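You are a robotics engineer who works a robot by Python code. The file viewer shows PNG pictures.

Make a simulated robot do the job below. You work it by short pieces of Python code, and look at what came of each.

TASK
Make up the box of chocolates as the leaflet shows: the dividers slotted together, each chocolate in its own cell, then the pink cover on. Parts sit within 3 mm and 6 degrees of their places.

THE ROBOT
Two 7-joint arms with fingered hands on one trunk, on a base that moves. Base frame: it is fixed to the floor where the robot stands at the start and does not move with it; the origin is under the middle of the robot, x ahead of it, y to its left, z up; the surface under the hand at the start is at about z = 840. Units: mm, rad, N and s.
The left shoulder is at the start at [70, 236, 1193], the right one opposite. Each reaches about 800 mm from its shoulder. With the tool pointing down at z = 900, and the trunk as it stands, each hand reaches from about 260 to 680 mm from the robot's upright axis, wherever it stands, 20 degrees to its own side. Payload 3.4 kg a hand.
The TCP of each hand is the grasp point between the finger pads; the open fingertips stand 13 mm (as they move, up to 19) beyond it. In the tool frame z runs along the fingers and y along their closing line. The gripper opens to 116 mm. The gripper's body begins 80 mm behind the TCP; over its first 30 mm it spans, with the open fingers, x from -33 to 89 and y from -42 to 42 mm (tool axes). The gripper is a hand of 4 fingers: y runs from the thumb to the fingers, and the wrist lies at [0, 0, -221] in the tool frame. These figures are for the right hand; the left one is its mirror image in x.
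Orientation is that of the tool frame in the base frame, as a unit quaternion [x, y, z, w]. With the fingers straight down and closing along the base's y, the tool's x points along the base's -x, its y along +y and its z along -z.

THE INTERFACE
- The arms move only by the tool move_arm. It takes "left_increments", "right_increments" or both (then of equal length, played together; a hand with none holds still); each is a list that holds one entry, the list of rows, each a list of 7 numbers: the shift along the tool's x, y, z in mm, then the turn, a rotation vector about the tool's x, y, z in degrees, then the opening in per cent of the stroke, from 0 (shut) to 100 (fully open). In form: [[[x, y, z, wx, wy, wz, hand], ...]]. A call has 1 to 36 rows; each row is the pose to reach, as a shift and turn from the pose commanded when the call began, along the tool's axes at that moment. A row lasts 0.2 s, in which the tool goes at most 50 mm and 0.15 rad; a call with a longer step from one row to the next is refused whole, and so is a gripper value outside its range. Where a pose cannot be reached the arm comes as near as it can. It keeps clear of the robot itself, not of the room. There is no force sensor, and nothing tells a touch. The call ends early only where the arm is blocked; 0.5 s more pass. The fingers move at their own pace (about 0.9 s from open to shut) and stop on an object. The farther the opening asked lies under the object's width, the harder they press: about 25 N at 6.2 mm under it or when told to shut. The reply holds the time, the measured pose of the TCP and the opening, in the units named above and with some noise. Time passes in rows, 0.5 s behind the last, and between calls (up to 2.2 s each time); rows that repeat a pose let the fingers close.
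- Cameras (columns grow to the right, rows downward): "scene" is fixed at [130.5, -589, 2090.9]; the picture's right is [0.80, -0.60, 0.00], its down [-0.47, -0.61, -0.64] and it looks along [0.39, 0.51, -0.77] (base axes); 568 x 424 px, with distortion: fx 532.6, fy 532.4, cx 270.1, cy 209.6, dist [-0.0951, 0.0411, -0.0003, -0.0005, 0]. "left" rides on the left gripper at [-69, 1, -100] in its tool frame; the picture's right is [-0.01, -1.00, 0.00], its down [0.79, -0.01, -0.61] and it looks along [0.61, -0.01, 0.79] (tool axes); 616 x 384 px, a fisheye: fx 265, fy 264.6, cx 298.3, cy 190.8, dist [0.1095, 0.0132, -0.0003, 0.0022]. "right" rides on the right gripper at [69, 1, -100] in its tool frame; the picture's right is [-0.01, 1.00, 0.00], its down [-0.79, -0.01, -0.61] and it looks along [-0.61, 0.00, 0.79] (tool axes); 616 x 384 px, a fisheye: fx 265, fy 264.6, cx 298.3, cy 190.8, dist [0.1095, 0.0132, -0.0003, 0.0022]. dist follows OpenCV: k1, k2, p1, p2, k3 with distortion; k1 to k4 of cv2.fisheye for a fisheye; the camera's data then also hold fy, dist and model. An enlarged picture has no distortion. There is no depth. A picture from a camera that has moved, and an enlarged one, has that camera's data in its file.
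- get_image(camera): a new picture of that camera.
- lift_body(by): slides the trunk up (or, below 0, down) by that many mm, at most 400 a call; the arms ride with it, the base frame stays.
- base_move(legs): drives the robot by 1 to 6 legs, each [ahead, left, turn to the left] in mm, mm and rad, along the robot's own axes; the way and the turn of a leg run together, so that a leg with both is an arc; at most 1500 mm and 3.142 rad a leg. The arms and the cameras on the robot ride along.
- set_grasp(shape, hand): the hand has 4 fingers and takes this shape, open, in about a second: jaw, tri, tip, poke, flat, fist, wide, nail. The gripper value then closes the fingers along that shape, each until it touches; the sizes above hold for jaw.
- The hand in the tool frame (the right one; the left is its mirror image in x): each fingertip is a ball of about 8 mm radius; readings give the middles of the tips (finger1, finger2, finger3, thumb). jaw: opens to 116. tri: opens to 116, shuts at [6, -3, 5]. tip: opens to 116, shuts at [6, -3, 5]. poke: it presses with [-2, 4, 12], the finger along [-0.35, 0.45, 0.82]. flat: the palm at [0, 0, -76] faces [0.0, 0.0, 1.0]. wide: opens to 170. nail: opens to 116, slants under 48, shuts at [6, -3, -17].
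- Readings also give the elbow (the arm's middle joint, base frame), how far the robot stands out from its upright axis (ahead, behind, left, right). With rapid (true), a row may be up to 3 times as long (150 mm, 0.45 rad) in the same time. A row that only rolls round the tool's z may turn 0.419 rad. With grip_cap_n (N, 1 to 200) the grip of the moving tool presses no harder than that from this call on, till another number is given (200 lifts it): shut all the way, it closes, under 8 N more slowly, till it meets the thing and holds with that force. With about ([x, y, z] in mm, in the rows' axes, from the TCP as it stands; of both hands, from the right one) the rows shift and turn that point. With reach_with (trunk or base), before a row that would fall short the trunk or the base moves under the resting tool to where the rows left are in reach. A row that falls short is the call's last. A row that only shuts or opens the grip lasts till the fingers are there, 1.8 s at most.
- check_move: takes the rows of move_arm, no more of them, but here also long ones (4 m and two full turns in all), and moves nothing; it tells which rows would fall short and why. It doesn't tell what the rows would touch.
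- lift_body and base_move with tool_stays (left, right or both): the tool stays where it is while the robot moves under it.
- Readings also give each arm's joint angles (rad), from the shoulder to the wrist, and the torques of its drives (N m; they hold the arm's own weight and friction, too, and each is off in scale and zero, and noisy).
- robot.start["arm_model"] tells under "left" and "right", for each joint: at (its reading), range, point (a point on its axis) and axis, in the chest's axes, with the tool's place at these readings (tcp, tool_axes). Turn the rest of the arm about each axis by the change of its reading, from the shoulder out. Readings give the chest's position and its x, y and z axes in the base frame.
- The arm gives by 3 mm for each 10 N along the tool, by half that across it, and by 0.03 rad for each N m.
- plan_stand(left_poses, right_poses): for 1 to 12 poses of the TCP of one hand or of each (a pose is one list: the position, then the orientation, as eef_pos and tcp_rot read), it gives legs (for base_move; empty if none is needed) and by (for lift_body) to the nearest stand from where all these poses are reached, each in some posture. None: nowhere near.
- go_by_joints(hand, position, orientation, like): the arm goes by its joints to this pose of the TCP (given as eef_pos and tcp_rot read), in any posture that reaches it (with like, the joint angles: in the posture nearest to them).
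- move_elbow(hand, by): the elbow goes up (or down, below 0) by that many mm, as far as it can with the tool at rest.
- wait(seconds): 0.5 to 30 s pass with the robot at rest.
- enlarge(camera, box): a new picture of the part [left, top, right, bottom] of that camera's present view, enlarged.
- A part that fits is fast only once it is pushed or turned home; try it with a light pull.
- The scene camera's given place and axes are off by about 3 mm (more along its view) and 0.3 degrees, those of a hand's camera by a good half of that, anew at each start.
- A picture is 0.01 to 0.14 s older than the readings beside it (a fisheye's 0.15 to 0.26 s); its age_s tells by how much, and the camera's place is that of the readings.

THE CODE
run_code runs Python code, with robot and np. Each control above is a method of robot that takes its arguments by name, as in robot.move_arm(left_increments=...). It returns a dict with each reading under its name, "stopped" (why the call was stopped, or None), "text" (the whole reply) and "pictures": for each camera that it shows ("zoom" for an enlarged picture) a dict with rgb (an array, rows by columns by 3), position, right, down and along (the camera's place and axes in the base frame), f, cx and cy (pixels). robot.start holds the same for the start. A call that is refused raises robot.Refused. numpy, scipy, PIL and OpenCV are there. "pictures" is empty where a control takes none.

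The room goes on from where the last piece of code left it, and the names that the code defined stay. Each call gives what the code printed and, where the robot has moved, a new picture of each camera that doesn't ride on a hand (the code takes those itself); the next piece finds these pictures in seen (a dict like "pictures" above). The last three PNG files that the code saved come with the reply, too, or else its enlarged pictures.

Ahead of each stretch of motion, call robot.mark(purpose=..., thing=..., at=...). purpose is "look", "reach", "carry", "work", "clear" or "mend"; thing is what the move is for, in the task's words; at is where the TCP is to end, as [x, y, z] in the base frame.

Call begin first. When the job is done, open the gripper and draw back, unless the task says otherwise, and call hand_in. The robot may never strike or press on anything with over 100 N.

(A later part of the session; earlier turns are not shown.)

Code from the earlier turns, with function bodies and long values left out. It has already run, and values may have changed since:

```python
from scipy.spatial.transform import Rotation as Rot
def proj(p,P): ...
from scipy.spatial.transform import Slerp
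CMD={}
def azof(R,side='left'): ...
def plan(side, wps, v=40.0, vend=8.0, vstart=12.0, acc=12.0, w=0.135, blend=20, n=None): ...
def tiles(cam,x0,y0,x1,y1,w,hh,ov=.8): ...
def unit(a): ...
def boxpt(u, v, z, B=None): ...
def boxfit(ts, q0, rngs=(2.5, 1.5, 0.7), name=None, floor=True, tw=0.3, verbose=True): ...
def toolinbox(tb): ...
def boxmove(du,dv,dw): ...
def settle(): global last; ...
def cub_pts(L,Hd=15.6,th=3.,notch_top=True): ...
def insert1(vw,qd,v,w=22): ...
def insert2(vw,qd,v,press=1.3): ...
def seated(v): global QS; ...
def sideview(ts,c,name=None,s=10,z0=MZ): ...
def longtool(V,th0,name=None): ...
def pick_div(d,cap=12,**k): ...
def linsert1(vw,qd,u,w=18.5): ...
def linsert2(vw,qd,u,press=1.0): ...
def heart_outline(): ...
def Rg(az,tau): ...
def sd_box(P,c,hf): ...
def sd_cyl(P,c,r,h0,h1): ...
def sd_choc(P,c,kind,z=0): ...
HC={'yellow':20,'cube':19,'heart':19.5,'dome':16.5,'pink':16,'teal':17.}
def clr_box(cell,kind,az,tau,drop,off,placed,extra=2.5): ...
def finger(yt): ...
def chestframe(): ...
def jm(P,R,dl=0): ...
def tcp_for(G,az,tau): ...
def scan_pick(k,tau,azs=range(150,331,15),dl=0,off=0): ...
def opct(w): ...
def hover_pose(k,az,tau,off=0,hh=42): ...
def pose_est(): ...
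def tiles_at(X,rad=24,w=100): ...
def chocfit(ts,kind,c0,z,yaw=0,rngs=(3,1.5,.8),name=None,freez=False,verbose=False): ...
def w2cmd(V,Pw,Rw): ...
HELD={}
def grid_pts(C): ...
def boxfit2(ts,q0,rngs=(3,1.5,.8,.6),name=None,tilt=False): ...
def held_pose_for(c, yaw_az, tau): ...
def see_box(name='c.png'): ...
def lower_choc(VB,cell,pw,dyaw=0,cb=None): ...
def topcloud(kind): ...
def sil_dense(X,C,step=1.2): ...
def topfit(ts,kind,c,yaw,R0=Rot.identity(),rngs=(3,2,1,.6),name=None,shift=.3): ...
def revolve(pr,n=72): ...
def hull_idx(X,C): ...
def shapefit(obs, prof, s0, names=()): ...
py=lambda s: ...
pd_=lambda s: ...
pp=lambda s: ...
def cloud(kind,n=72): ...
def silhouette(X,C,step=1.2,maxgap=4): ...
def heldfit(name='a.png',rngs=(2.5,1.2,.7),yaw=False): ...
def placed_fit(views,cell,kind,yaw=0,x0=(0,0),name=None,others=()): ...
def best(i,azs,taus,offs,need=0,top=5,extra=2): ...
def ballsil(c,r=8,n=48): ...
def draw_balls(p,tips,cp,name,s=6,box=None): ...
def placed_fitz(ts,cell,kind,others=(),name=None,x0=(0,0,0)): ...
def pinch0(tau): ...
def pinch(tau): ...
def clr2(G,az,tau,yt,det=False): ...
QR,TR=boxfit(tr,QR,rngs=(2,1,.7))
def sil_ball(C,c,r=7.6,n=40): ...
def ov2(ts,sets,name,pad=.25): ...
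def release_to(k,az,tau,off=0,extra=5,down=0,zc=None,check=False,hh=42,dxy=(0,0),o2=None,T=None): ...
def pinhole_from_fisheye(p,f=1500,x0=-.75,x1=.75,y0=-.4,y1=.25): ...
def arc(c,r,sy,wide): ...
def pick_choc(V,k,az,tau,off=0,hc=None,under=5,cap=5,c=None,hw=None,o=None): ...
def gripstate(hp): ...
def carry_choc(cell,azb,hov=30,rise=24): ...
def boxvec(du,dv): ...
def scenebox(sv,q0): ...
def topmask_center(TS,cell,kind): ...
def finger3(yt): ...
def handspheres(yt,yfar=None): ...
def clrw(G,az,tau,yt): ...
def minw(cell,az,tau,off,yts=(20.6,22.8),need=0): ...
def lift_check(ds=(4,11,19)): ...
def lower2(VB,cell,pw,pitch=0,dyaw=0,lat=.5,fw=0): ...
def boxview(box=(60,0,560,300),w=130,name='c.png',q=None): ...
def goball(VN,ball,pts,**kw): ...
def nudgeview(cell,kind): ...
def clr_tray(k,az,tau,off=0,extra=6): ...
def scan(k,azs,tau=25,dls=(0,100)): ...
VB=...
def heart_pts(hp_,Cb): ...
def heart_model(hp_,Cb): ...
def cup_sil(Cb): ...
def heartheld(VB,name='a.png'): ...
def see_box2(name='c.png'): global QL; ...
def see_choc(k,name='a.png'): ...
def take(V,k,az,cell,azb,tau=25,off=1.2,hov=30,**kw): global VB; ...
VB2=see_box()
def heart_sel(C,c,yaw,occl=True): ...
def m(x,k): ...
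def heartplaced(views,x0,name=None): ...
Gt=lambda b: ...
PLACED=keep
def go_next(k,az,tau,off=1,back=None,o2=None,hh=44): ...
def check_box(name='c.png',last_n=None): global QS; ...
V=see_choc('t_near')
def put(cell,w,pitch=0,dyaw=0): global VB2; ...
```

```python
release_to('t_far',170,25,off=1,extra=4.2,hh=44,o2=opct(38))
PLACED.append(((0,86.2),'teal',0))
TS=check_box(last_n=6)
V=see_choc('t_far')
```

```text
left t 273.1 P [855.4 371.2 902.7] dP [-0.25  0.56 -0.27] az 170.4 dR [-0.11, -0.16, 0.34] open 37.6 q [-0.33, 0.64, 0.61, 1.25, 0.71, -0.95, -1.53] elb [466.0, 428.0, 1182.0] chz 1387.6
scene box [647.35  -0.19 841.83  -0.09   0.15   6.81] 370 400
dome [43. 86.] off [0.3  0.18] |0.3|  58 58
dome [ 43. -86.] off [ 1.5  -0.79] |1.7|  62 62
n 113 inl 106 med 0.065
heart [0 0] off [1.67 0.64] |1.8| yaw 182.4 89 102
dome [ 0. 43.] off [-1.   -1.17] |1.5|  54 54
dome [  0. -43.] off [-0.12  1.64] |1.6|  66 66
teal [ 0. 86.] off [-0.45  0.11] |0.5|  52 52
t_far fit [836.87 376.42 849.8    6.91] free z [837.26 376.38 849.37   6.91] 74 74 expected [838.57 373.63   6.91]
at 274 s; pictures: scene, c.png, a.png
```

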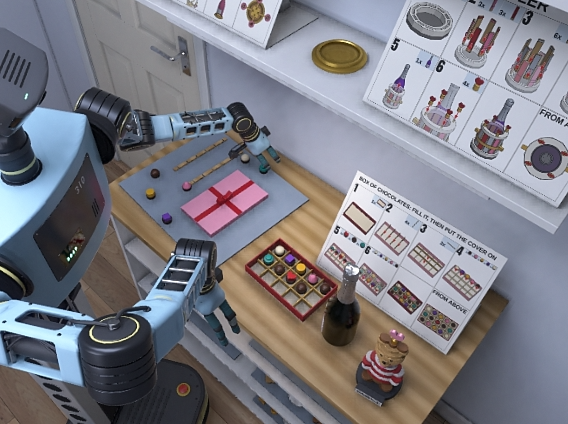

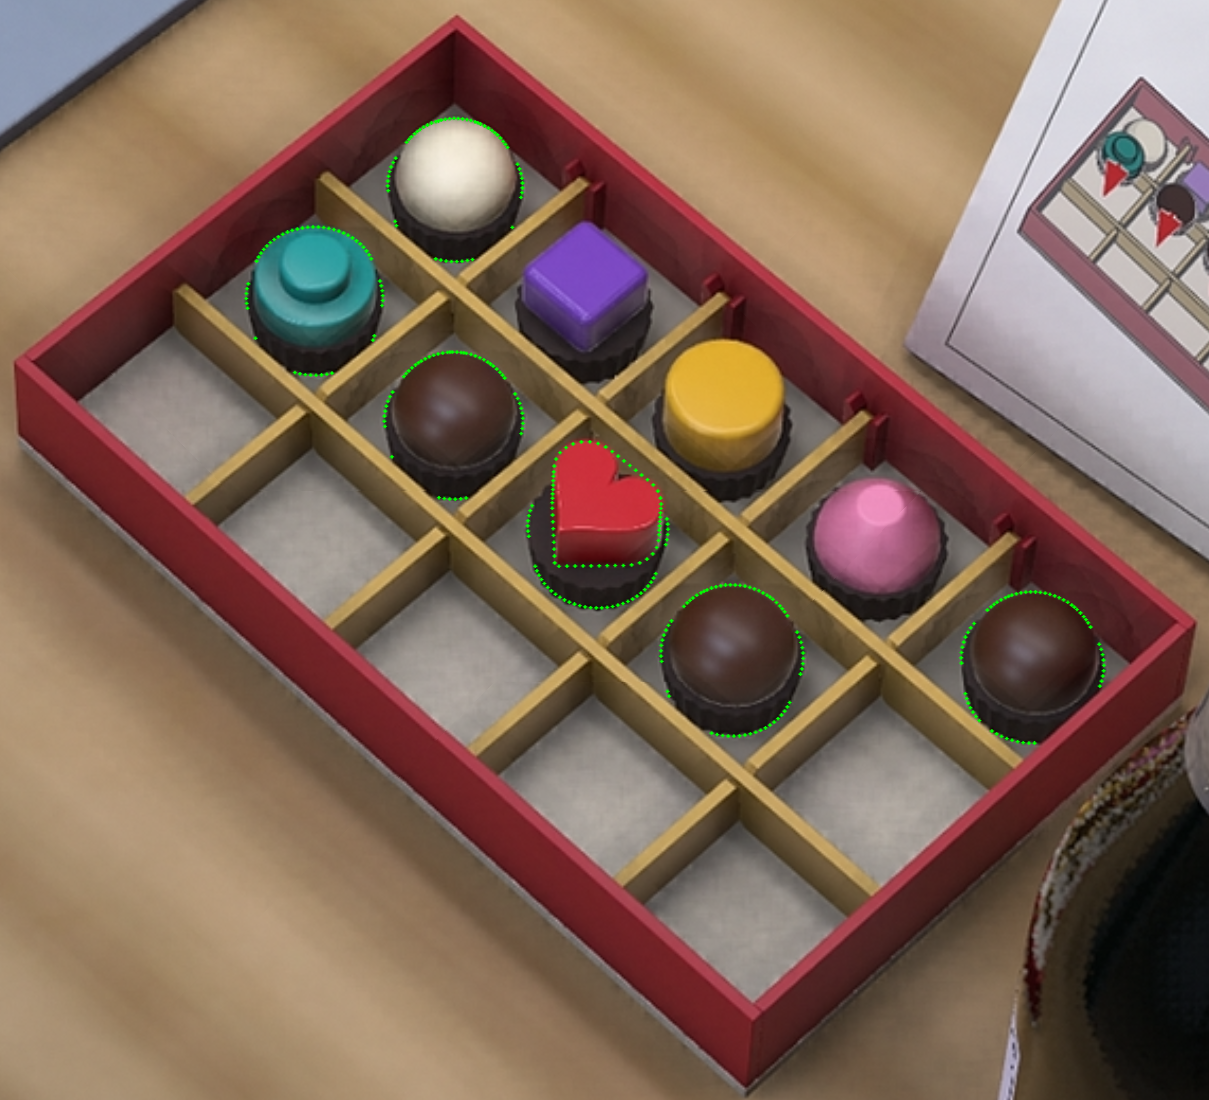

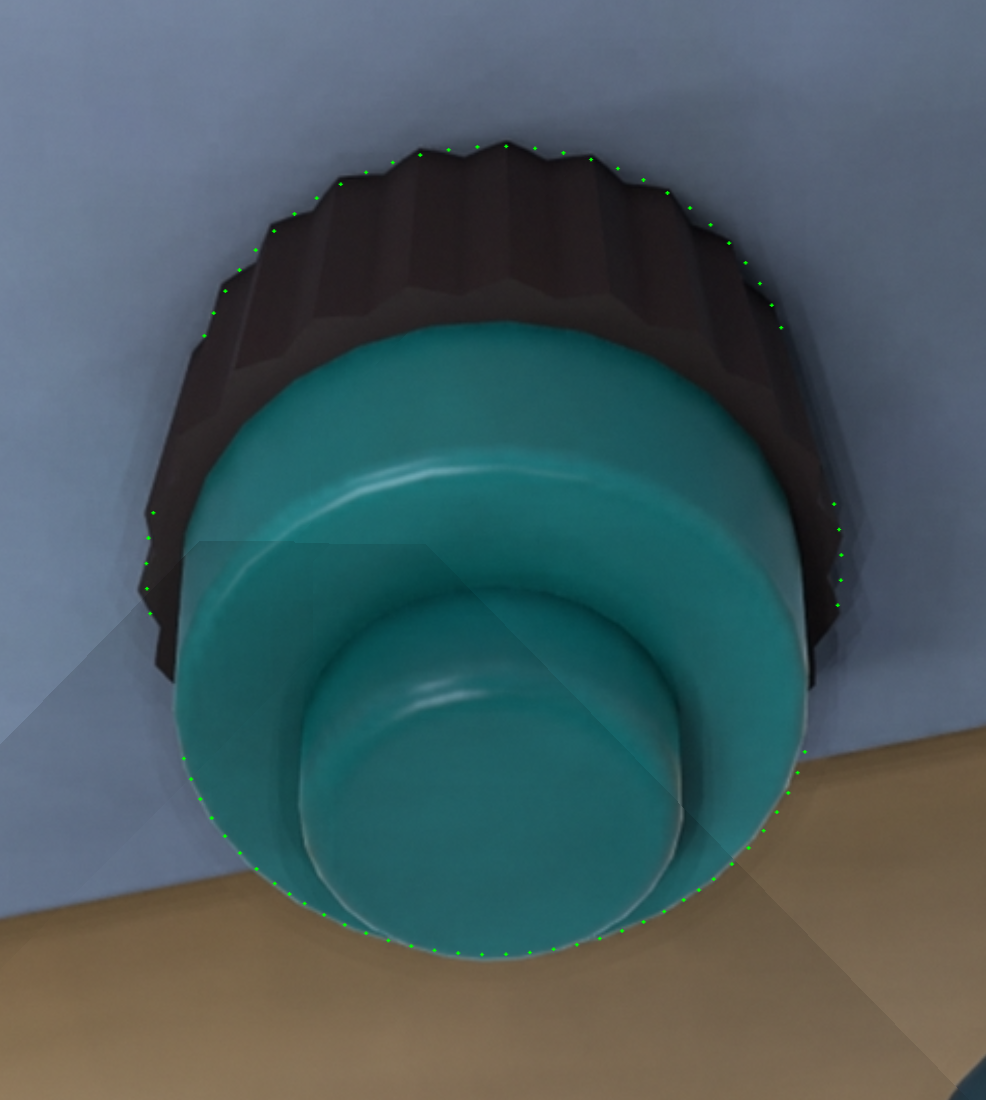

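```python
VIA=None
def carry_rows(tgt,Rt,zc=915,rise=26,o=0,vstart=6):
    P,R=CMD['left']; tgt=np.array(tgt,float); sl=Slerp([0,1],Rot.concatenate([R,Rt]))
    if VIA is None:
        d=unit((tgt-P)*[1,1,0]); A=P+d*25; A[2]=zc; B=tgt-d*30; B[2]=max(zc,tgt[2]); mid=[]
    else:
        M=np.array([*VIA,zc]); A=P+unit((M-P)*[1,1,0])*25; A[2]=zc; B=tgt-unit((tgt-M)*[1,1,0])*30; B[2]=max(zc,tgt[2]); f=np.linalg.norm(M-A)/(np.linalg.norm(M-A)+np.linalg.norm(B-M)); mid=[(M,sl(.04+.92*f),o)]
    return plan('left',[(P+[0,0,rise],R,o),(A,sl(.04),o),*mid,(B,sl(.96),o),(tgt,Rt,o)],vstart=vstart,vend=5,blend=14)
for az in(110,113,116,120): print(az,[clr2((0,-86.2,28),az,25,yt,True) for yt in(21,24.2)])
VIA=(700,70)
take(V,'t_far',170,(0,-86.2),114,tau=25,off=1.3)
VIA=None
```

```text
110 [(np.float64(0.5), np.float64(6.8)), (np.float64(2.3), np.float64(3.9))]
113 [(np.float64(0.5), np.float64(7.0)), (np.float64(1.8), np.float64(4.3))]
116 [(np.float64(0.5), np.float64(7.3)), (np.float64(1.3), np.float64(4.9))]
120 [(np.float64(0.5), np.float64(7.9)), (np.float64(0.2), np.float64(5.9))]
left t 275.7 P [854.4 373.8 869.5] dP [0.06 0.85 0.64] az 169.7 dR [-0.13, 0.17, -0.01] open 26.8 q [-0.27, 0.63, 0.56, 1.11, 0.73, -0.85, -1.61] elb [474.0, 418.0, 1177.0] chz 1387.3
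[[-19.1, 21.8, 4.1], [18.6, 18.3, 4.8], [19.0, -18.1, 4.0], [-17.9, -20.8, 4.0]]
n 79 inl 69 med 0.077
in-hand shift [-0.83  0.88  1.24  0.    0.  ] with pitch free [-0.85  0.95  1.4  -3.11  0.  ]
chord 1.1 side -0.9 hc 10.9 near 21.3 far 18.200000000000003
left t 276.9 P [853.4 373.  887.1] dP [-0.94  0.05 -0.76] az 169.8 dR [-0.28, 0.05, 0.07] open 24.3 q [-0.32, 0.64, 0.58, 1.19, 0.72, -0.9, -1.57] elb [470.0, 425.0, 1181.0] chz 1387.9
n 79 inl 74 med 0.088
in-hand shift [ 0.14 -0.07  0.17  0.    0.  ] with pitch free [ 0.17 -0.05  0.37 -2.42  0.  ]
chord 1.3 side -0.8 hc 11.0 near 21.25 far 15.850000000000001
left t 280.9 P [670.2 -99.9 898.2] dP [ 0.05 -0.68  1.66] az 121.0 dR [-0.11, 0.12, 0.16] open 22.8 q [0.27, 0.26, -0.28, 1.33, 0.29, -1.09, -1.5] elb [470.0, 245.0, 1142.0] chz 1388.1
box [649.98   2.98 846.84   0.     0.     6.6 ] n 152 inl 137
n 79 inl 70 med 0.071
in-hand shift [-0.45  0.18 -0.34  0.    0.  ] with pitch free [-0.44  0.2  -0.15 -2.58  0.  ]
chocolate base in box [  0.15 -88.84  30.72] axis [ 0.13  0.09 57.3 ] pinch [  0.77 -87.75  41.58] [[-18.8, 22.0, 4.5], [19.2, 18.0, 4.2], [18.9, -17.9, 4.3], [-18.0, -20.2, 4.7]]
at 281 s; pictures: scene, b.png, c.png, a.png
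```

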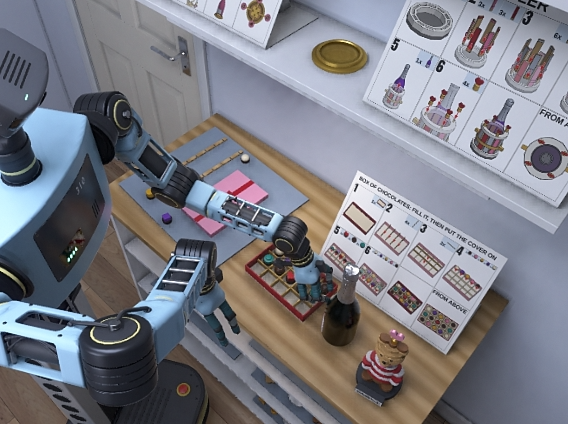

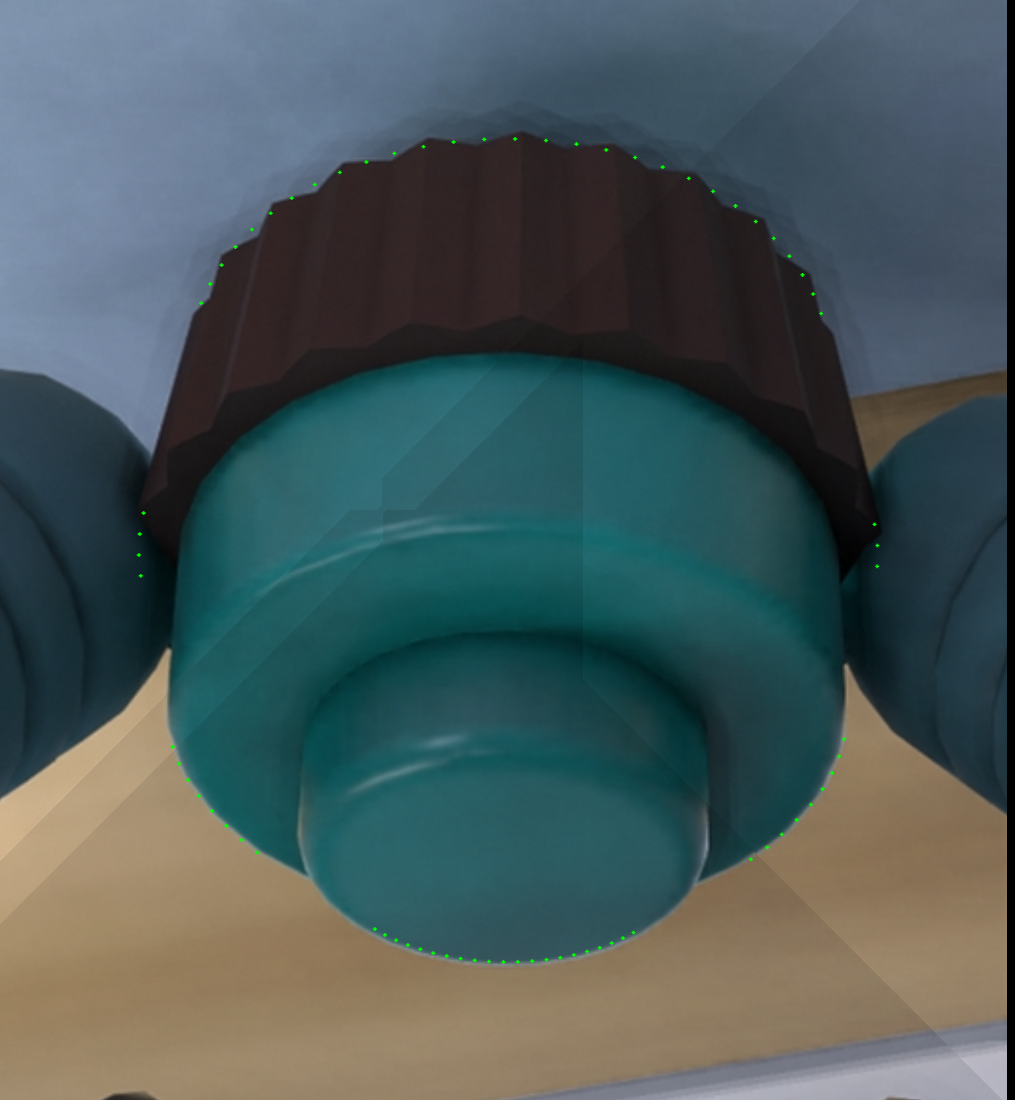

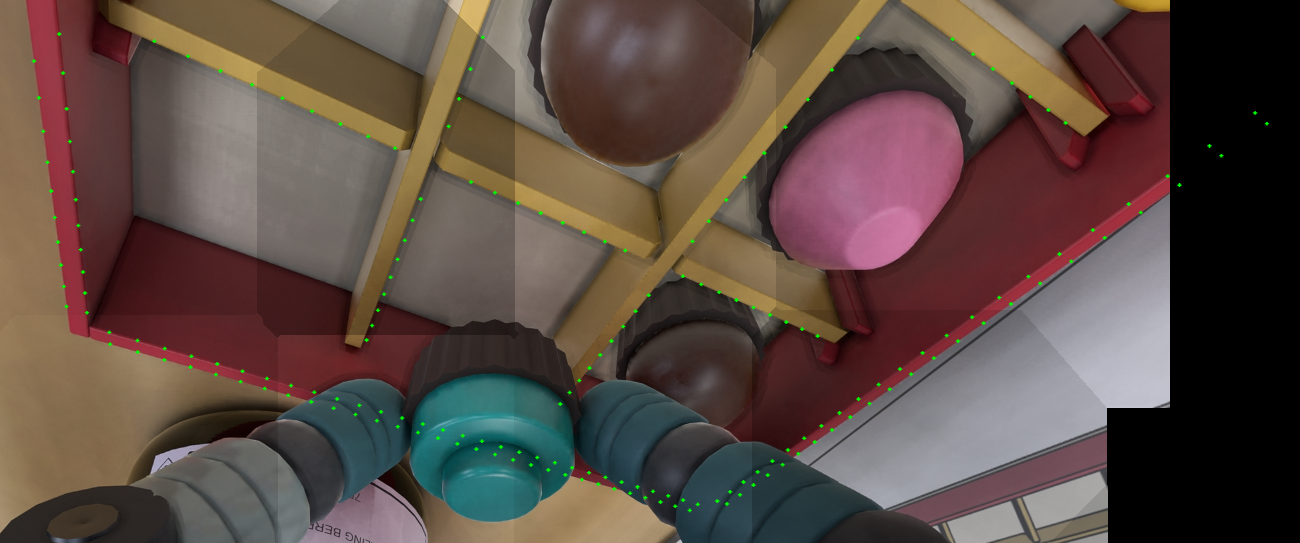

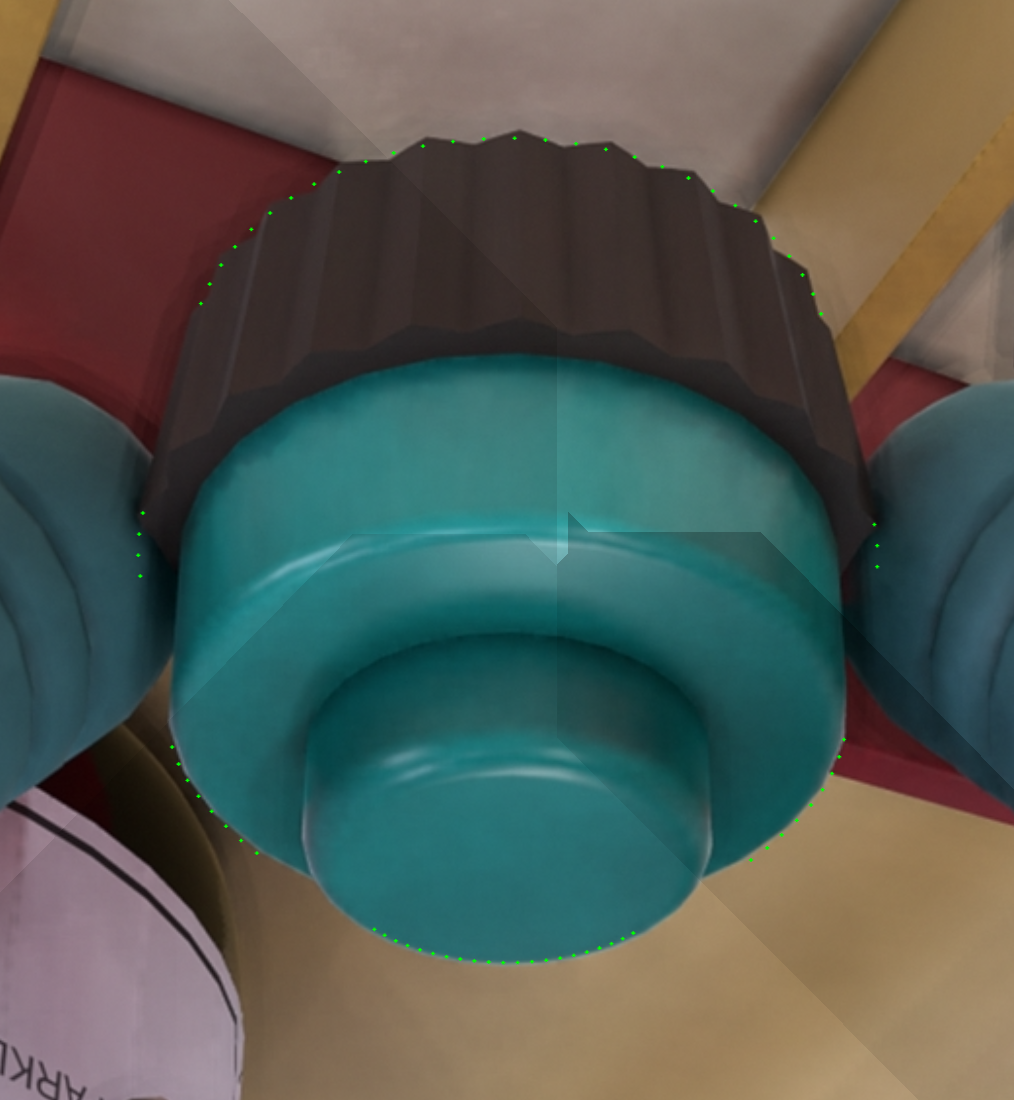

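```python
err,w=put((0,-86.2),28.0)
HC['cube']=20.3; HC['yellow']=20.0
scan('pu_near',(261.3,171.3),dls=(0,))
```

```text
tool z in box [ 0.17 -0.39 -0.91] -> [ 0.17 -0.39 -0.91]
left t 282.6 P [669.4 -96.6 883.5] dP [0.1  0.25 0.54] az 121.0 dR [-0.11, 0.12, 0.16] open 24.8 q [0.26, 0.24, -0.26, 1.29, 0.28, -1.05, -1.53] elb [466.0, 243.0, 1138.0] chz 1388.3
box [649.23   3.41 845.83   0.     0.     6.66] n 161 inl 146
n 79 inl 73 med 0.062
in-hand shift [-0.42 -0.14 -0.85  0.    0.  ] with pitch free [-0.41 -0.17 -0.71 -2.1   0.  ]
chocolate base in box [  0.53 -85.87  17.51] axis [ 0.13  0.09 57.3 ] pinch [  0.94 -85.09  27.89] [[-18.9, 20.9, 4.8], [19.4, 14.9, 2.3], [18.4, -16.0, 2.8], [-19.0, -21.2, 5.3]]
expected landing error [0.86 0.48] pinch w 27.893682228682472 clearance open (np.float64(0.8), np.float64(4.0))
pu_near 261.3 25 clr 21.8 (0, (0.26, 0.39, 338), (0.2, 0.36, 296))
pu_near 171.3 25 clr 19.0 (0, (0.06, -1.64, 341), (0.0, 2.99, 299))
at 283 s; pictures: scene, c.png, a.png
```

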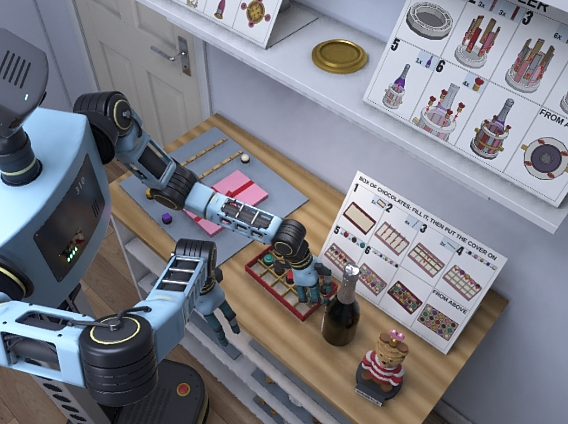

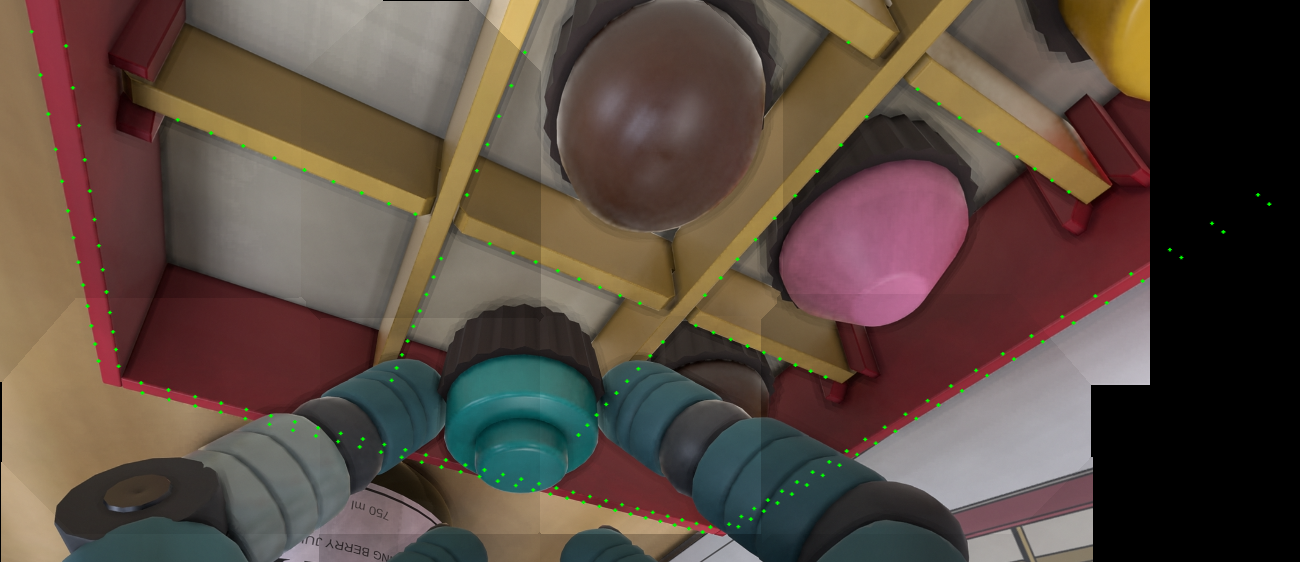

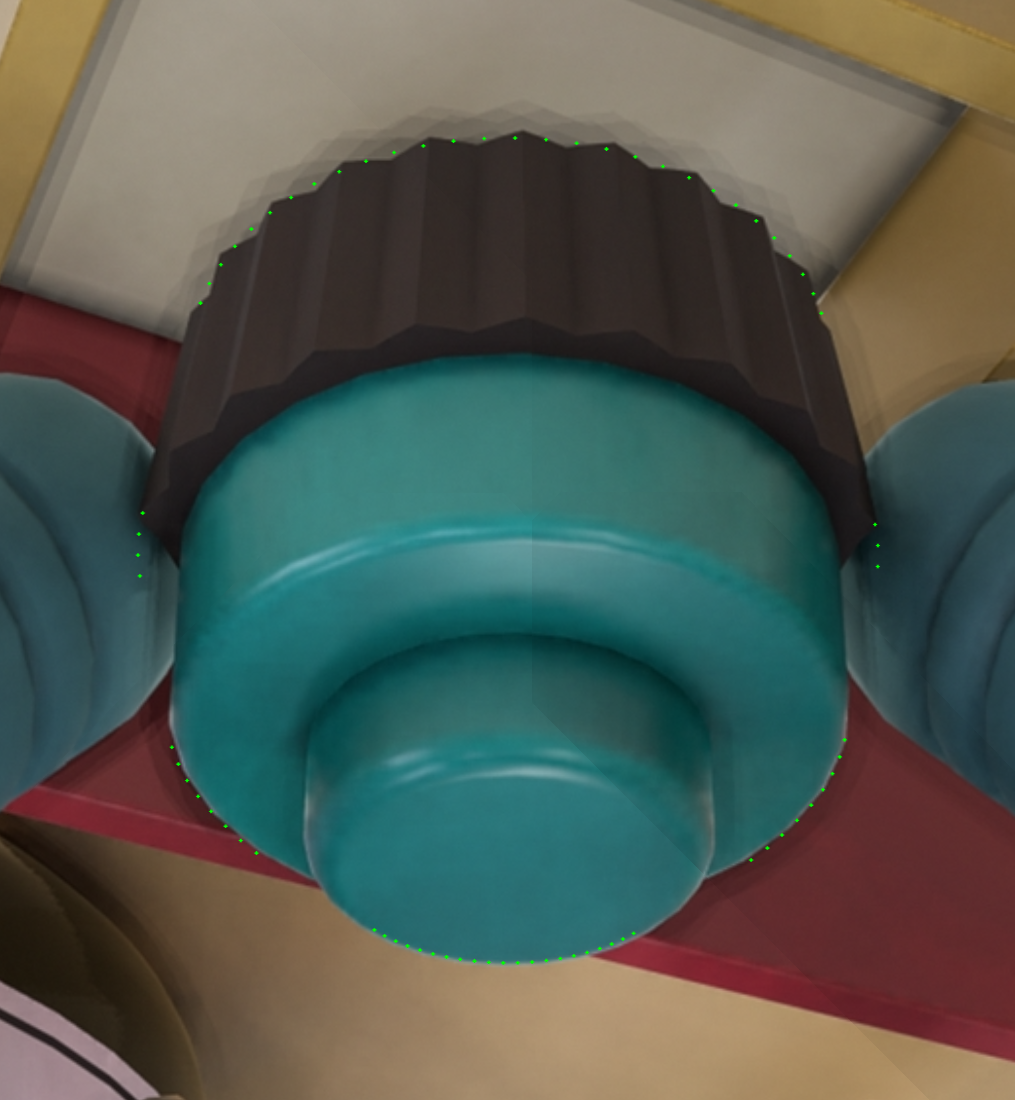

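```python
release_to('pu_near',261.3,25,off=.5,extra=4.2,hh=46,o2=opct(32),check=True)
release_to('pu_near',261.3,25,off=.5,extra=4.2,hh=46,o2=opct(32))
PLACED.append(((0,-86.2),'teal',0))
TS=check_box(last_n=6)
V=see_choc('pu_near')
```

```text
every row is in reach
left fingertips at the last pose, as now bent (base frame): [[507.0, 383.0, 892.0], [506.0, 417.0, 909.0], [475.0, 422.0, 909.0], [465.0, 389.0, 892.0]]
left t 289.6 P [488.  400.3 903.8] dP [-0.53  0.03 -1.17] az 261.5 dR [-0.36, -0.0, 0.22] open 32.5 q [-0.92, -0.21, 0.48, 2.24, -0.16, -1.45, 0.3] elb [202.0, 405.0, 1203.0] chz 1388.0
scene box [647.41  -0.11 841.69  -0.08   0.15   6.81] 370 400
dome [ 43. -86.] off [ 1.5  -0.82] |1.7|  60 60
n 113 inl 106 med 0.069
heart [0 0] off [1.67 0.63] |1.8| yaw 182.4 89 102
dome [ 0. 43.] off [-1.   -1.19] |1.6|  54 54
dome [  0. -43.] off [-0.14  1.62] |1.6|  66 66
teal [ 0. 86.] off [-0.45  0.11] |0.5|  51 51
teal [  0. -86.] off [0.31 0.08] |0.3|  54 54
pu_near fit [486.03 381.38 849.8   -7.85] free z [486.25 382.28 848.29  -7.84] 105 112 expected [485.85 382.64  -8.66]
at 290 s; pictures: scene, c.png, a.png
```

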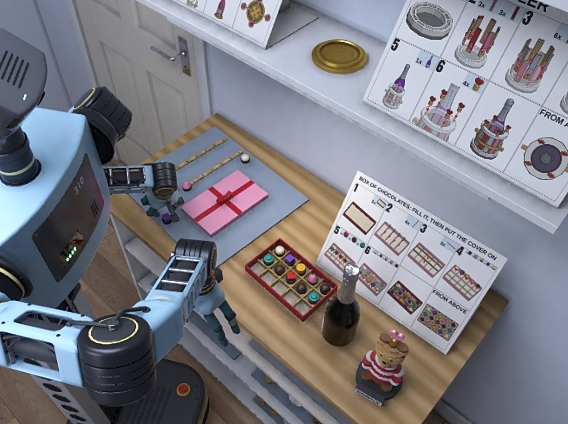

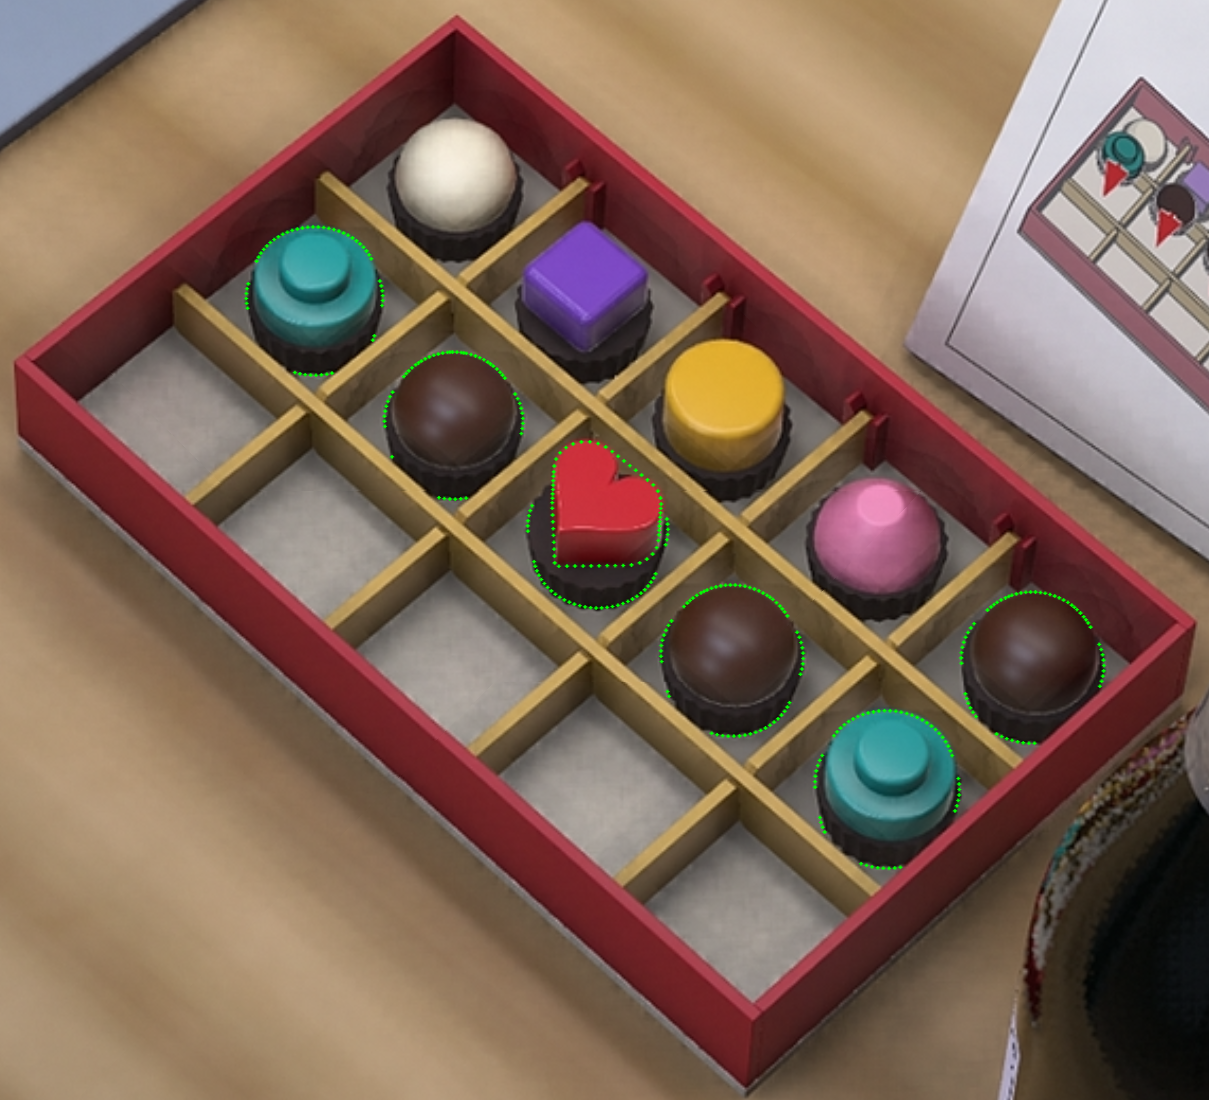

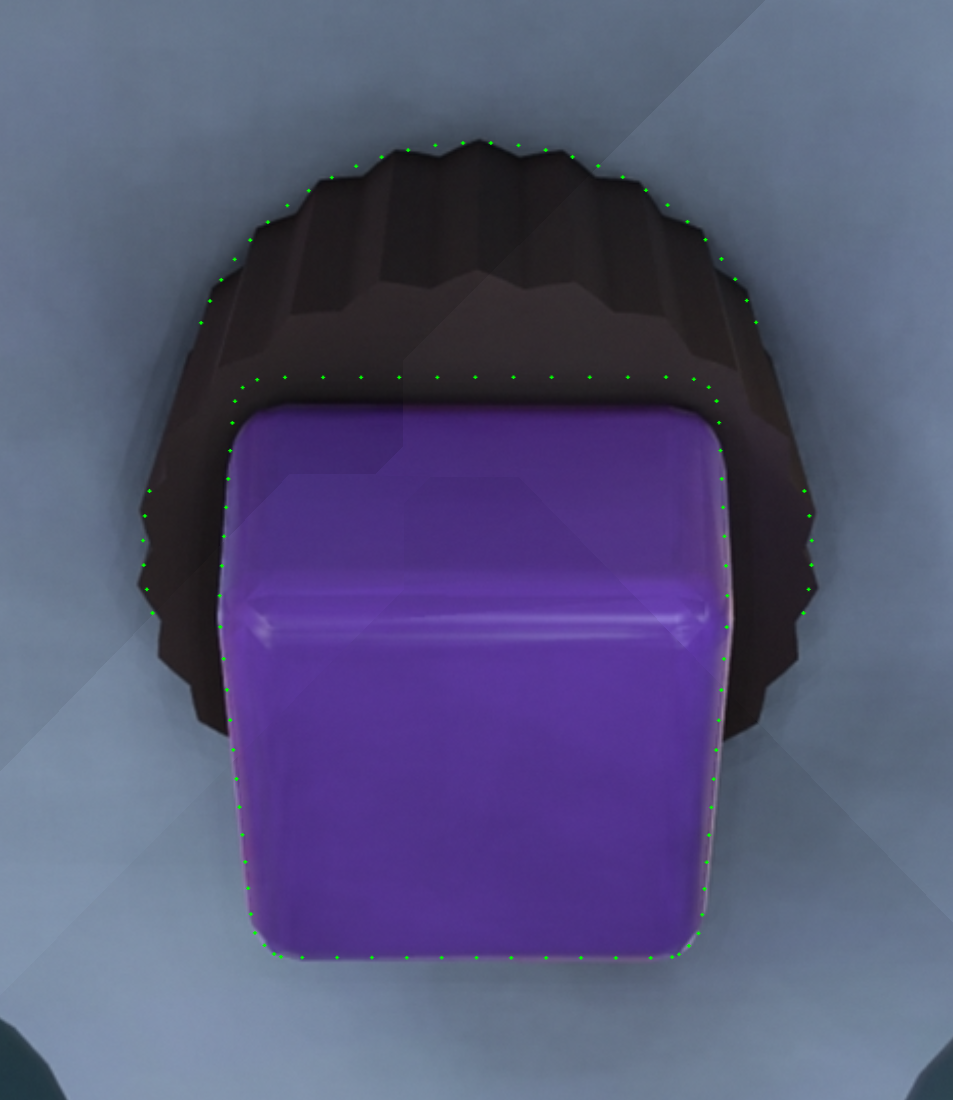

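```python
V['c']=np.array([486.1,381.6,849.4,-7.85])
take(V,'pu_near',262.15,(-43.1,-43.1),180,tau=25,off=.6,under=4,hc=19.8,hov=30)
```

```text
left t 292.4 P [488.4 399.2 878.4] dP [-0.54 -0.06 -1.73] az 262.2 dR [-0.07, -0.32, 0.03] open 18.4 q [-0.87, -0.2, 0.46, 2.14, -0.2, -1.4, 0.33] elb [206.0, 402.0, 1191.0] chz 1388.0
[[-19.1, 15.7, 4.3], [18.7, 9.7, 2.4], [19.5, -11.5, 1.7], [-18.7, -16.3, 4.7]]
n 112 inl 85 med 0.126
in-hand shift [ 0.22 -0.36 -0.    0.    0.22] with pitch free [ 1.41 -0.39  0.37 -8.24 -0.14]
chord 0.8 side 0.4 hc 19.7 near 16.0 far 10.6
left t 293.4 P [489.1 399.  898.4] dP [ 0.16 -0.26 -0.73] az 262.2 dR [-0.15, -0.39, 0.01] open 18.2 q [-0.9, -0.21, 0.47, 2.21, -0.18, -1.44, 0.31] elb [205.0, 404.0, 1196.0] chz 1388.0
n 112 inl 85 med 0.126
in-hand shift [ 0.11  0.1   0.26 -0.   -0.06] with pitch free [ 1.23  0.06  0.64 -7.52 -0.12]
chord 1.0 side 0.3 hc 19.9 near 16.0 far 10.6
left t 297.0 P [631.1 -46.6 905.1] dP [ 1.06 -1.12 -0.37] az 186.8 dR [0.13, 0.02, 0.04] open 17.9 q [0.18, 0.02, -0.26, 1.44, -0.35, -1.48, -0.3] elb [409.0, 220.0, 1125.0] chz 1387.5
box [649.13  -0.5  845.14   0.     0.     6.6 ] n 279 inl 266
n 111 inl 84 med 0.162
in-hand shift [-0.06  0.05  0.69  0.   -0.01] with pitch free [ 1.06  0.06  1.04 -7.66  0.14]
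chocolate base in box [-40.28 -43.55  29.68] axis [ 0.13 -0.05 57.3 ] pinch [-41.48 -43.78  50.23] [[-19.1, 15.7, 4.3], [18.7, 9.7, 2.4], [19.5, -11.5, 1.7], [-18.7, -16.3, 4.7]]
at 297 s; pictures: scene, b.png, c.png, a.png
```

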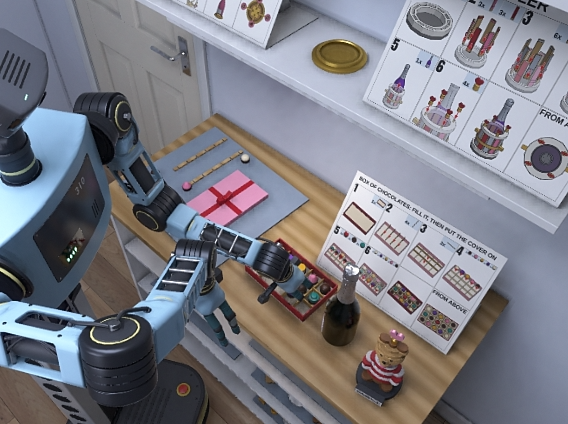

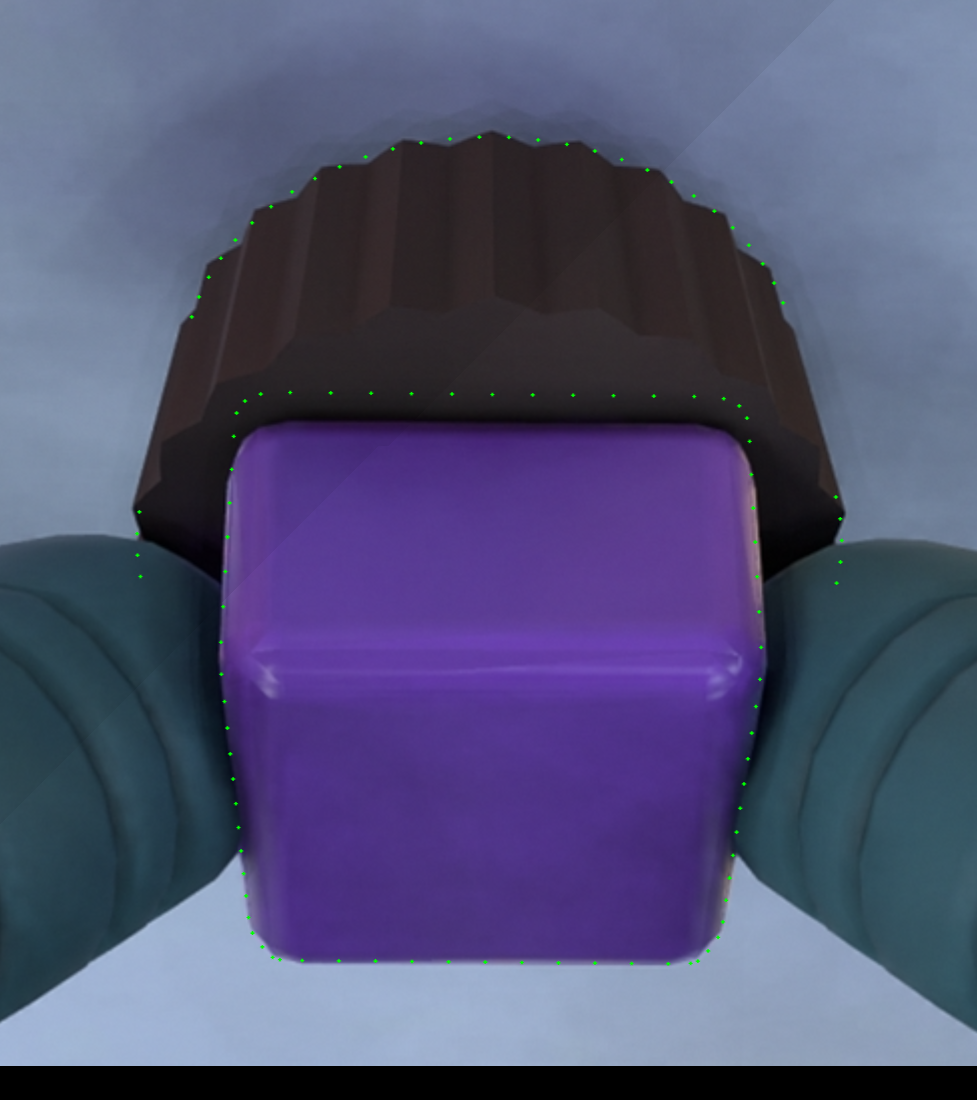

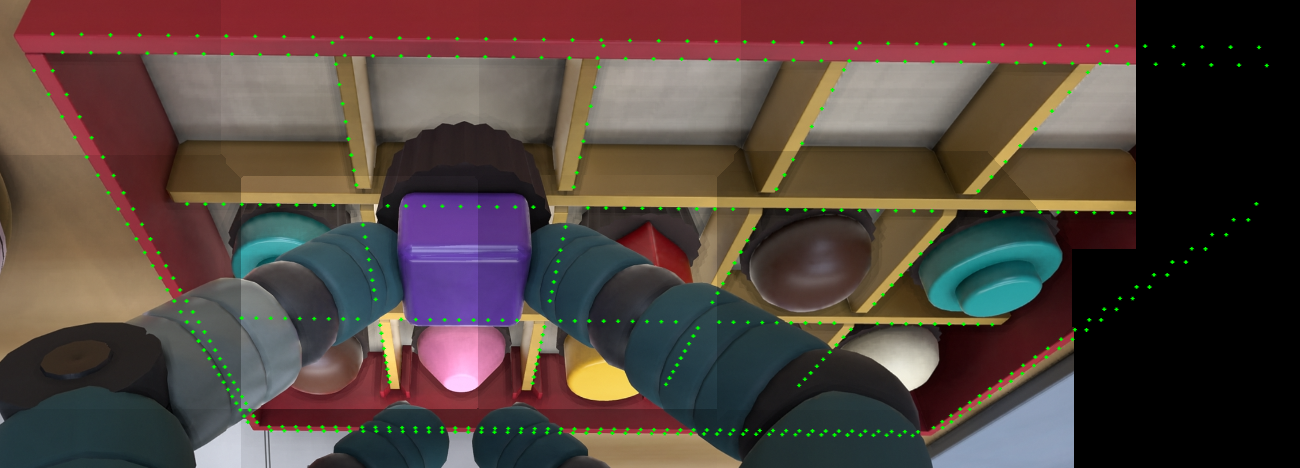

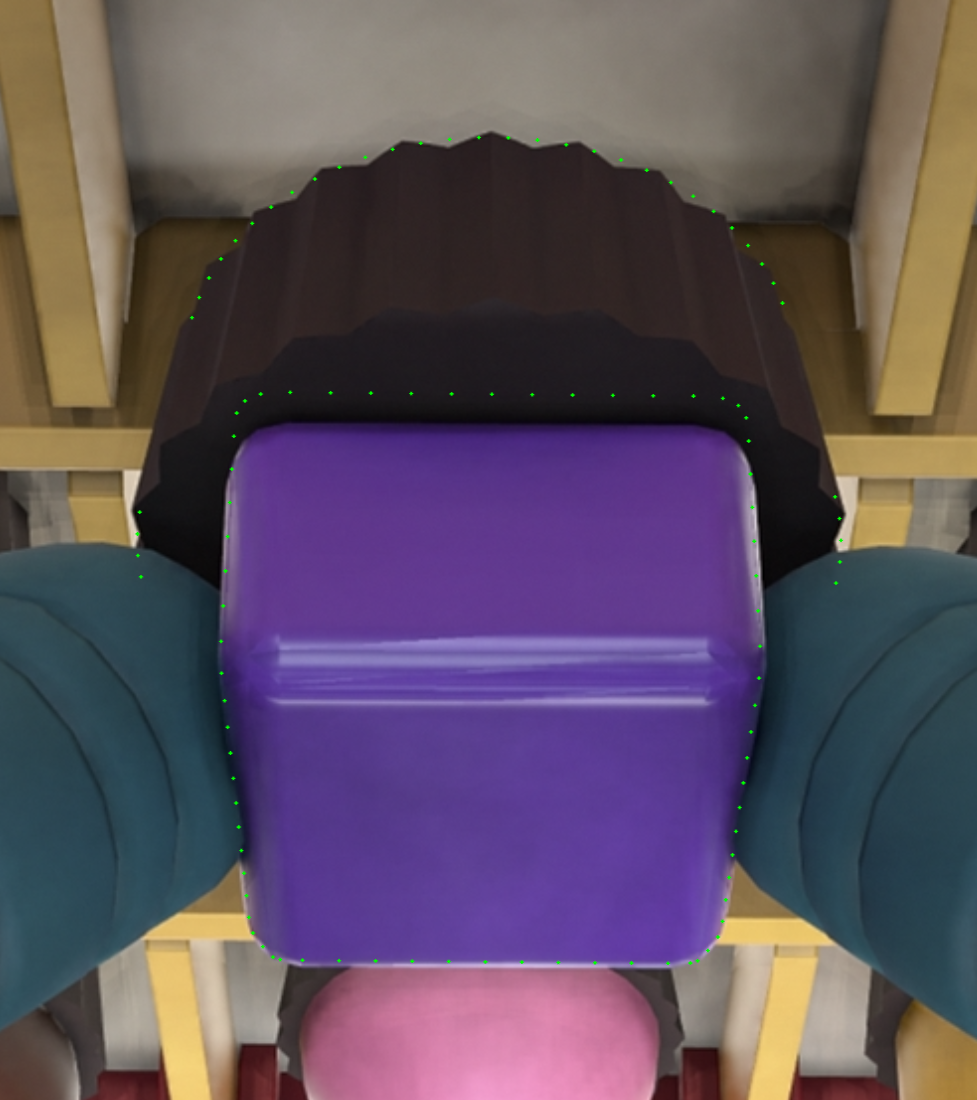

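```python
a=VB['Rb'].apply([1,0,0]); yaw=(np.degrees(np.arctan2(a[1],a[0]))+45)%90-45; print('yaw',yaw,[clr2((-44,-43.1,w),180,25,yt,True) for w in(27.5,28.5) for yt in(16,20.5)])
err,w=put((-42.7,-43.1),27.8,dyaw=-yaw)
def rightbox():
    global QR
    pr=robot.get_image(camera='right')['pictures']['right']; uv=proj(pr,np.array([boxpt(u,v,z) for u in(-70,70) for v in(-113,113) for z in(840,875)])); lo,hi=uv.min(0)-3,uv.max(0)+3
    ts=tiles('right',*map(float,np.r_[lo,hi]),90,80); sc,q,TR,n=scenebox(ts,[652,3,842.5,0,0,6.8]); q,TR=boxfit(ts,q,rngs=(1.5,1,.7),tw=.05); print('right box',q,sc,n); return TR
TR=rightbox(); C=TR[0]['position']; print(C); P_,T_=silhouette(cloud('cube'),C-VB2['cb']); ov2(TR,[(P_+VB2['cb'],(0,255,0))],'b.png')
```

```text
yaw 0.08300089648813014 [(np.float64(1.1), np.float64(13.3)), (np.float64(0.2), np.float64(11.7)), (np.float64(1.6), np.float64(14.0)), (np.float64(1.1), np.float64(12.3))]
tool z in box [ 0.42  0.   -0.91] -> [ 0.42  0.   -0.91]
left t 298.6 P [629.2 -44.2 882.7] dP [ 1.58  1.05 -0.33] az 186.7 dR [0.15, 0.03, 0.01] open 17.9 q [0.18, 0.02, -0.27, 1.36, -0.36, -1.41, -0.26] elb [410.0, 220.0, 1128.0] chz 1387.5
box [649.8    1.97 845.59   0.     0.     6.66] n 226 inl 219
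n 86 inl 59 med 0.093
in-hand shift [-1.22 -0.05 -0.16  0.    0.53] with pitch free [-1.45  0.06 -0.68  7.86 -0.25]
chocolate base in box [-44.37 -43.12   7.11] axis [ 0.12 -0.16 57.3 ] pinch [-44.17 -43.48  27.38] [[-19.1, 15.7, 4.3], [18.7, 9.7, 2.4], [19.5, -11.5, 1.7], [-18.7, -16.3, 4.7]]
expected landing error [-1.65 -0.22] pinch w 27.381510067793382 clearance open (np.float64(3.7), np.float64(9.4))
n 288 inl 270 med 0.033
right box [651.98   2.99 842.33   0.03   0.02   6.81] 268 430
[-371.59  -42.85  331.3 ]
at 299 s; pictures: scene, c.png, a.png, b.png
```

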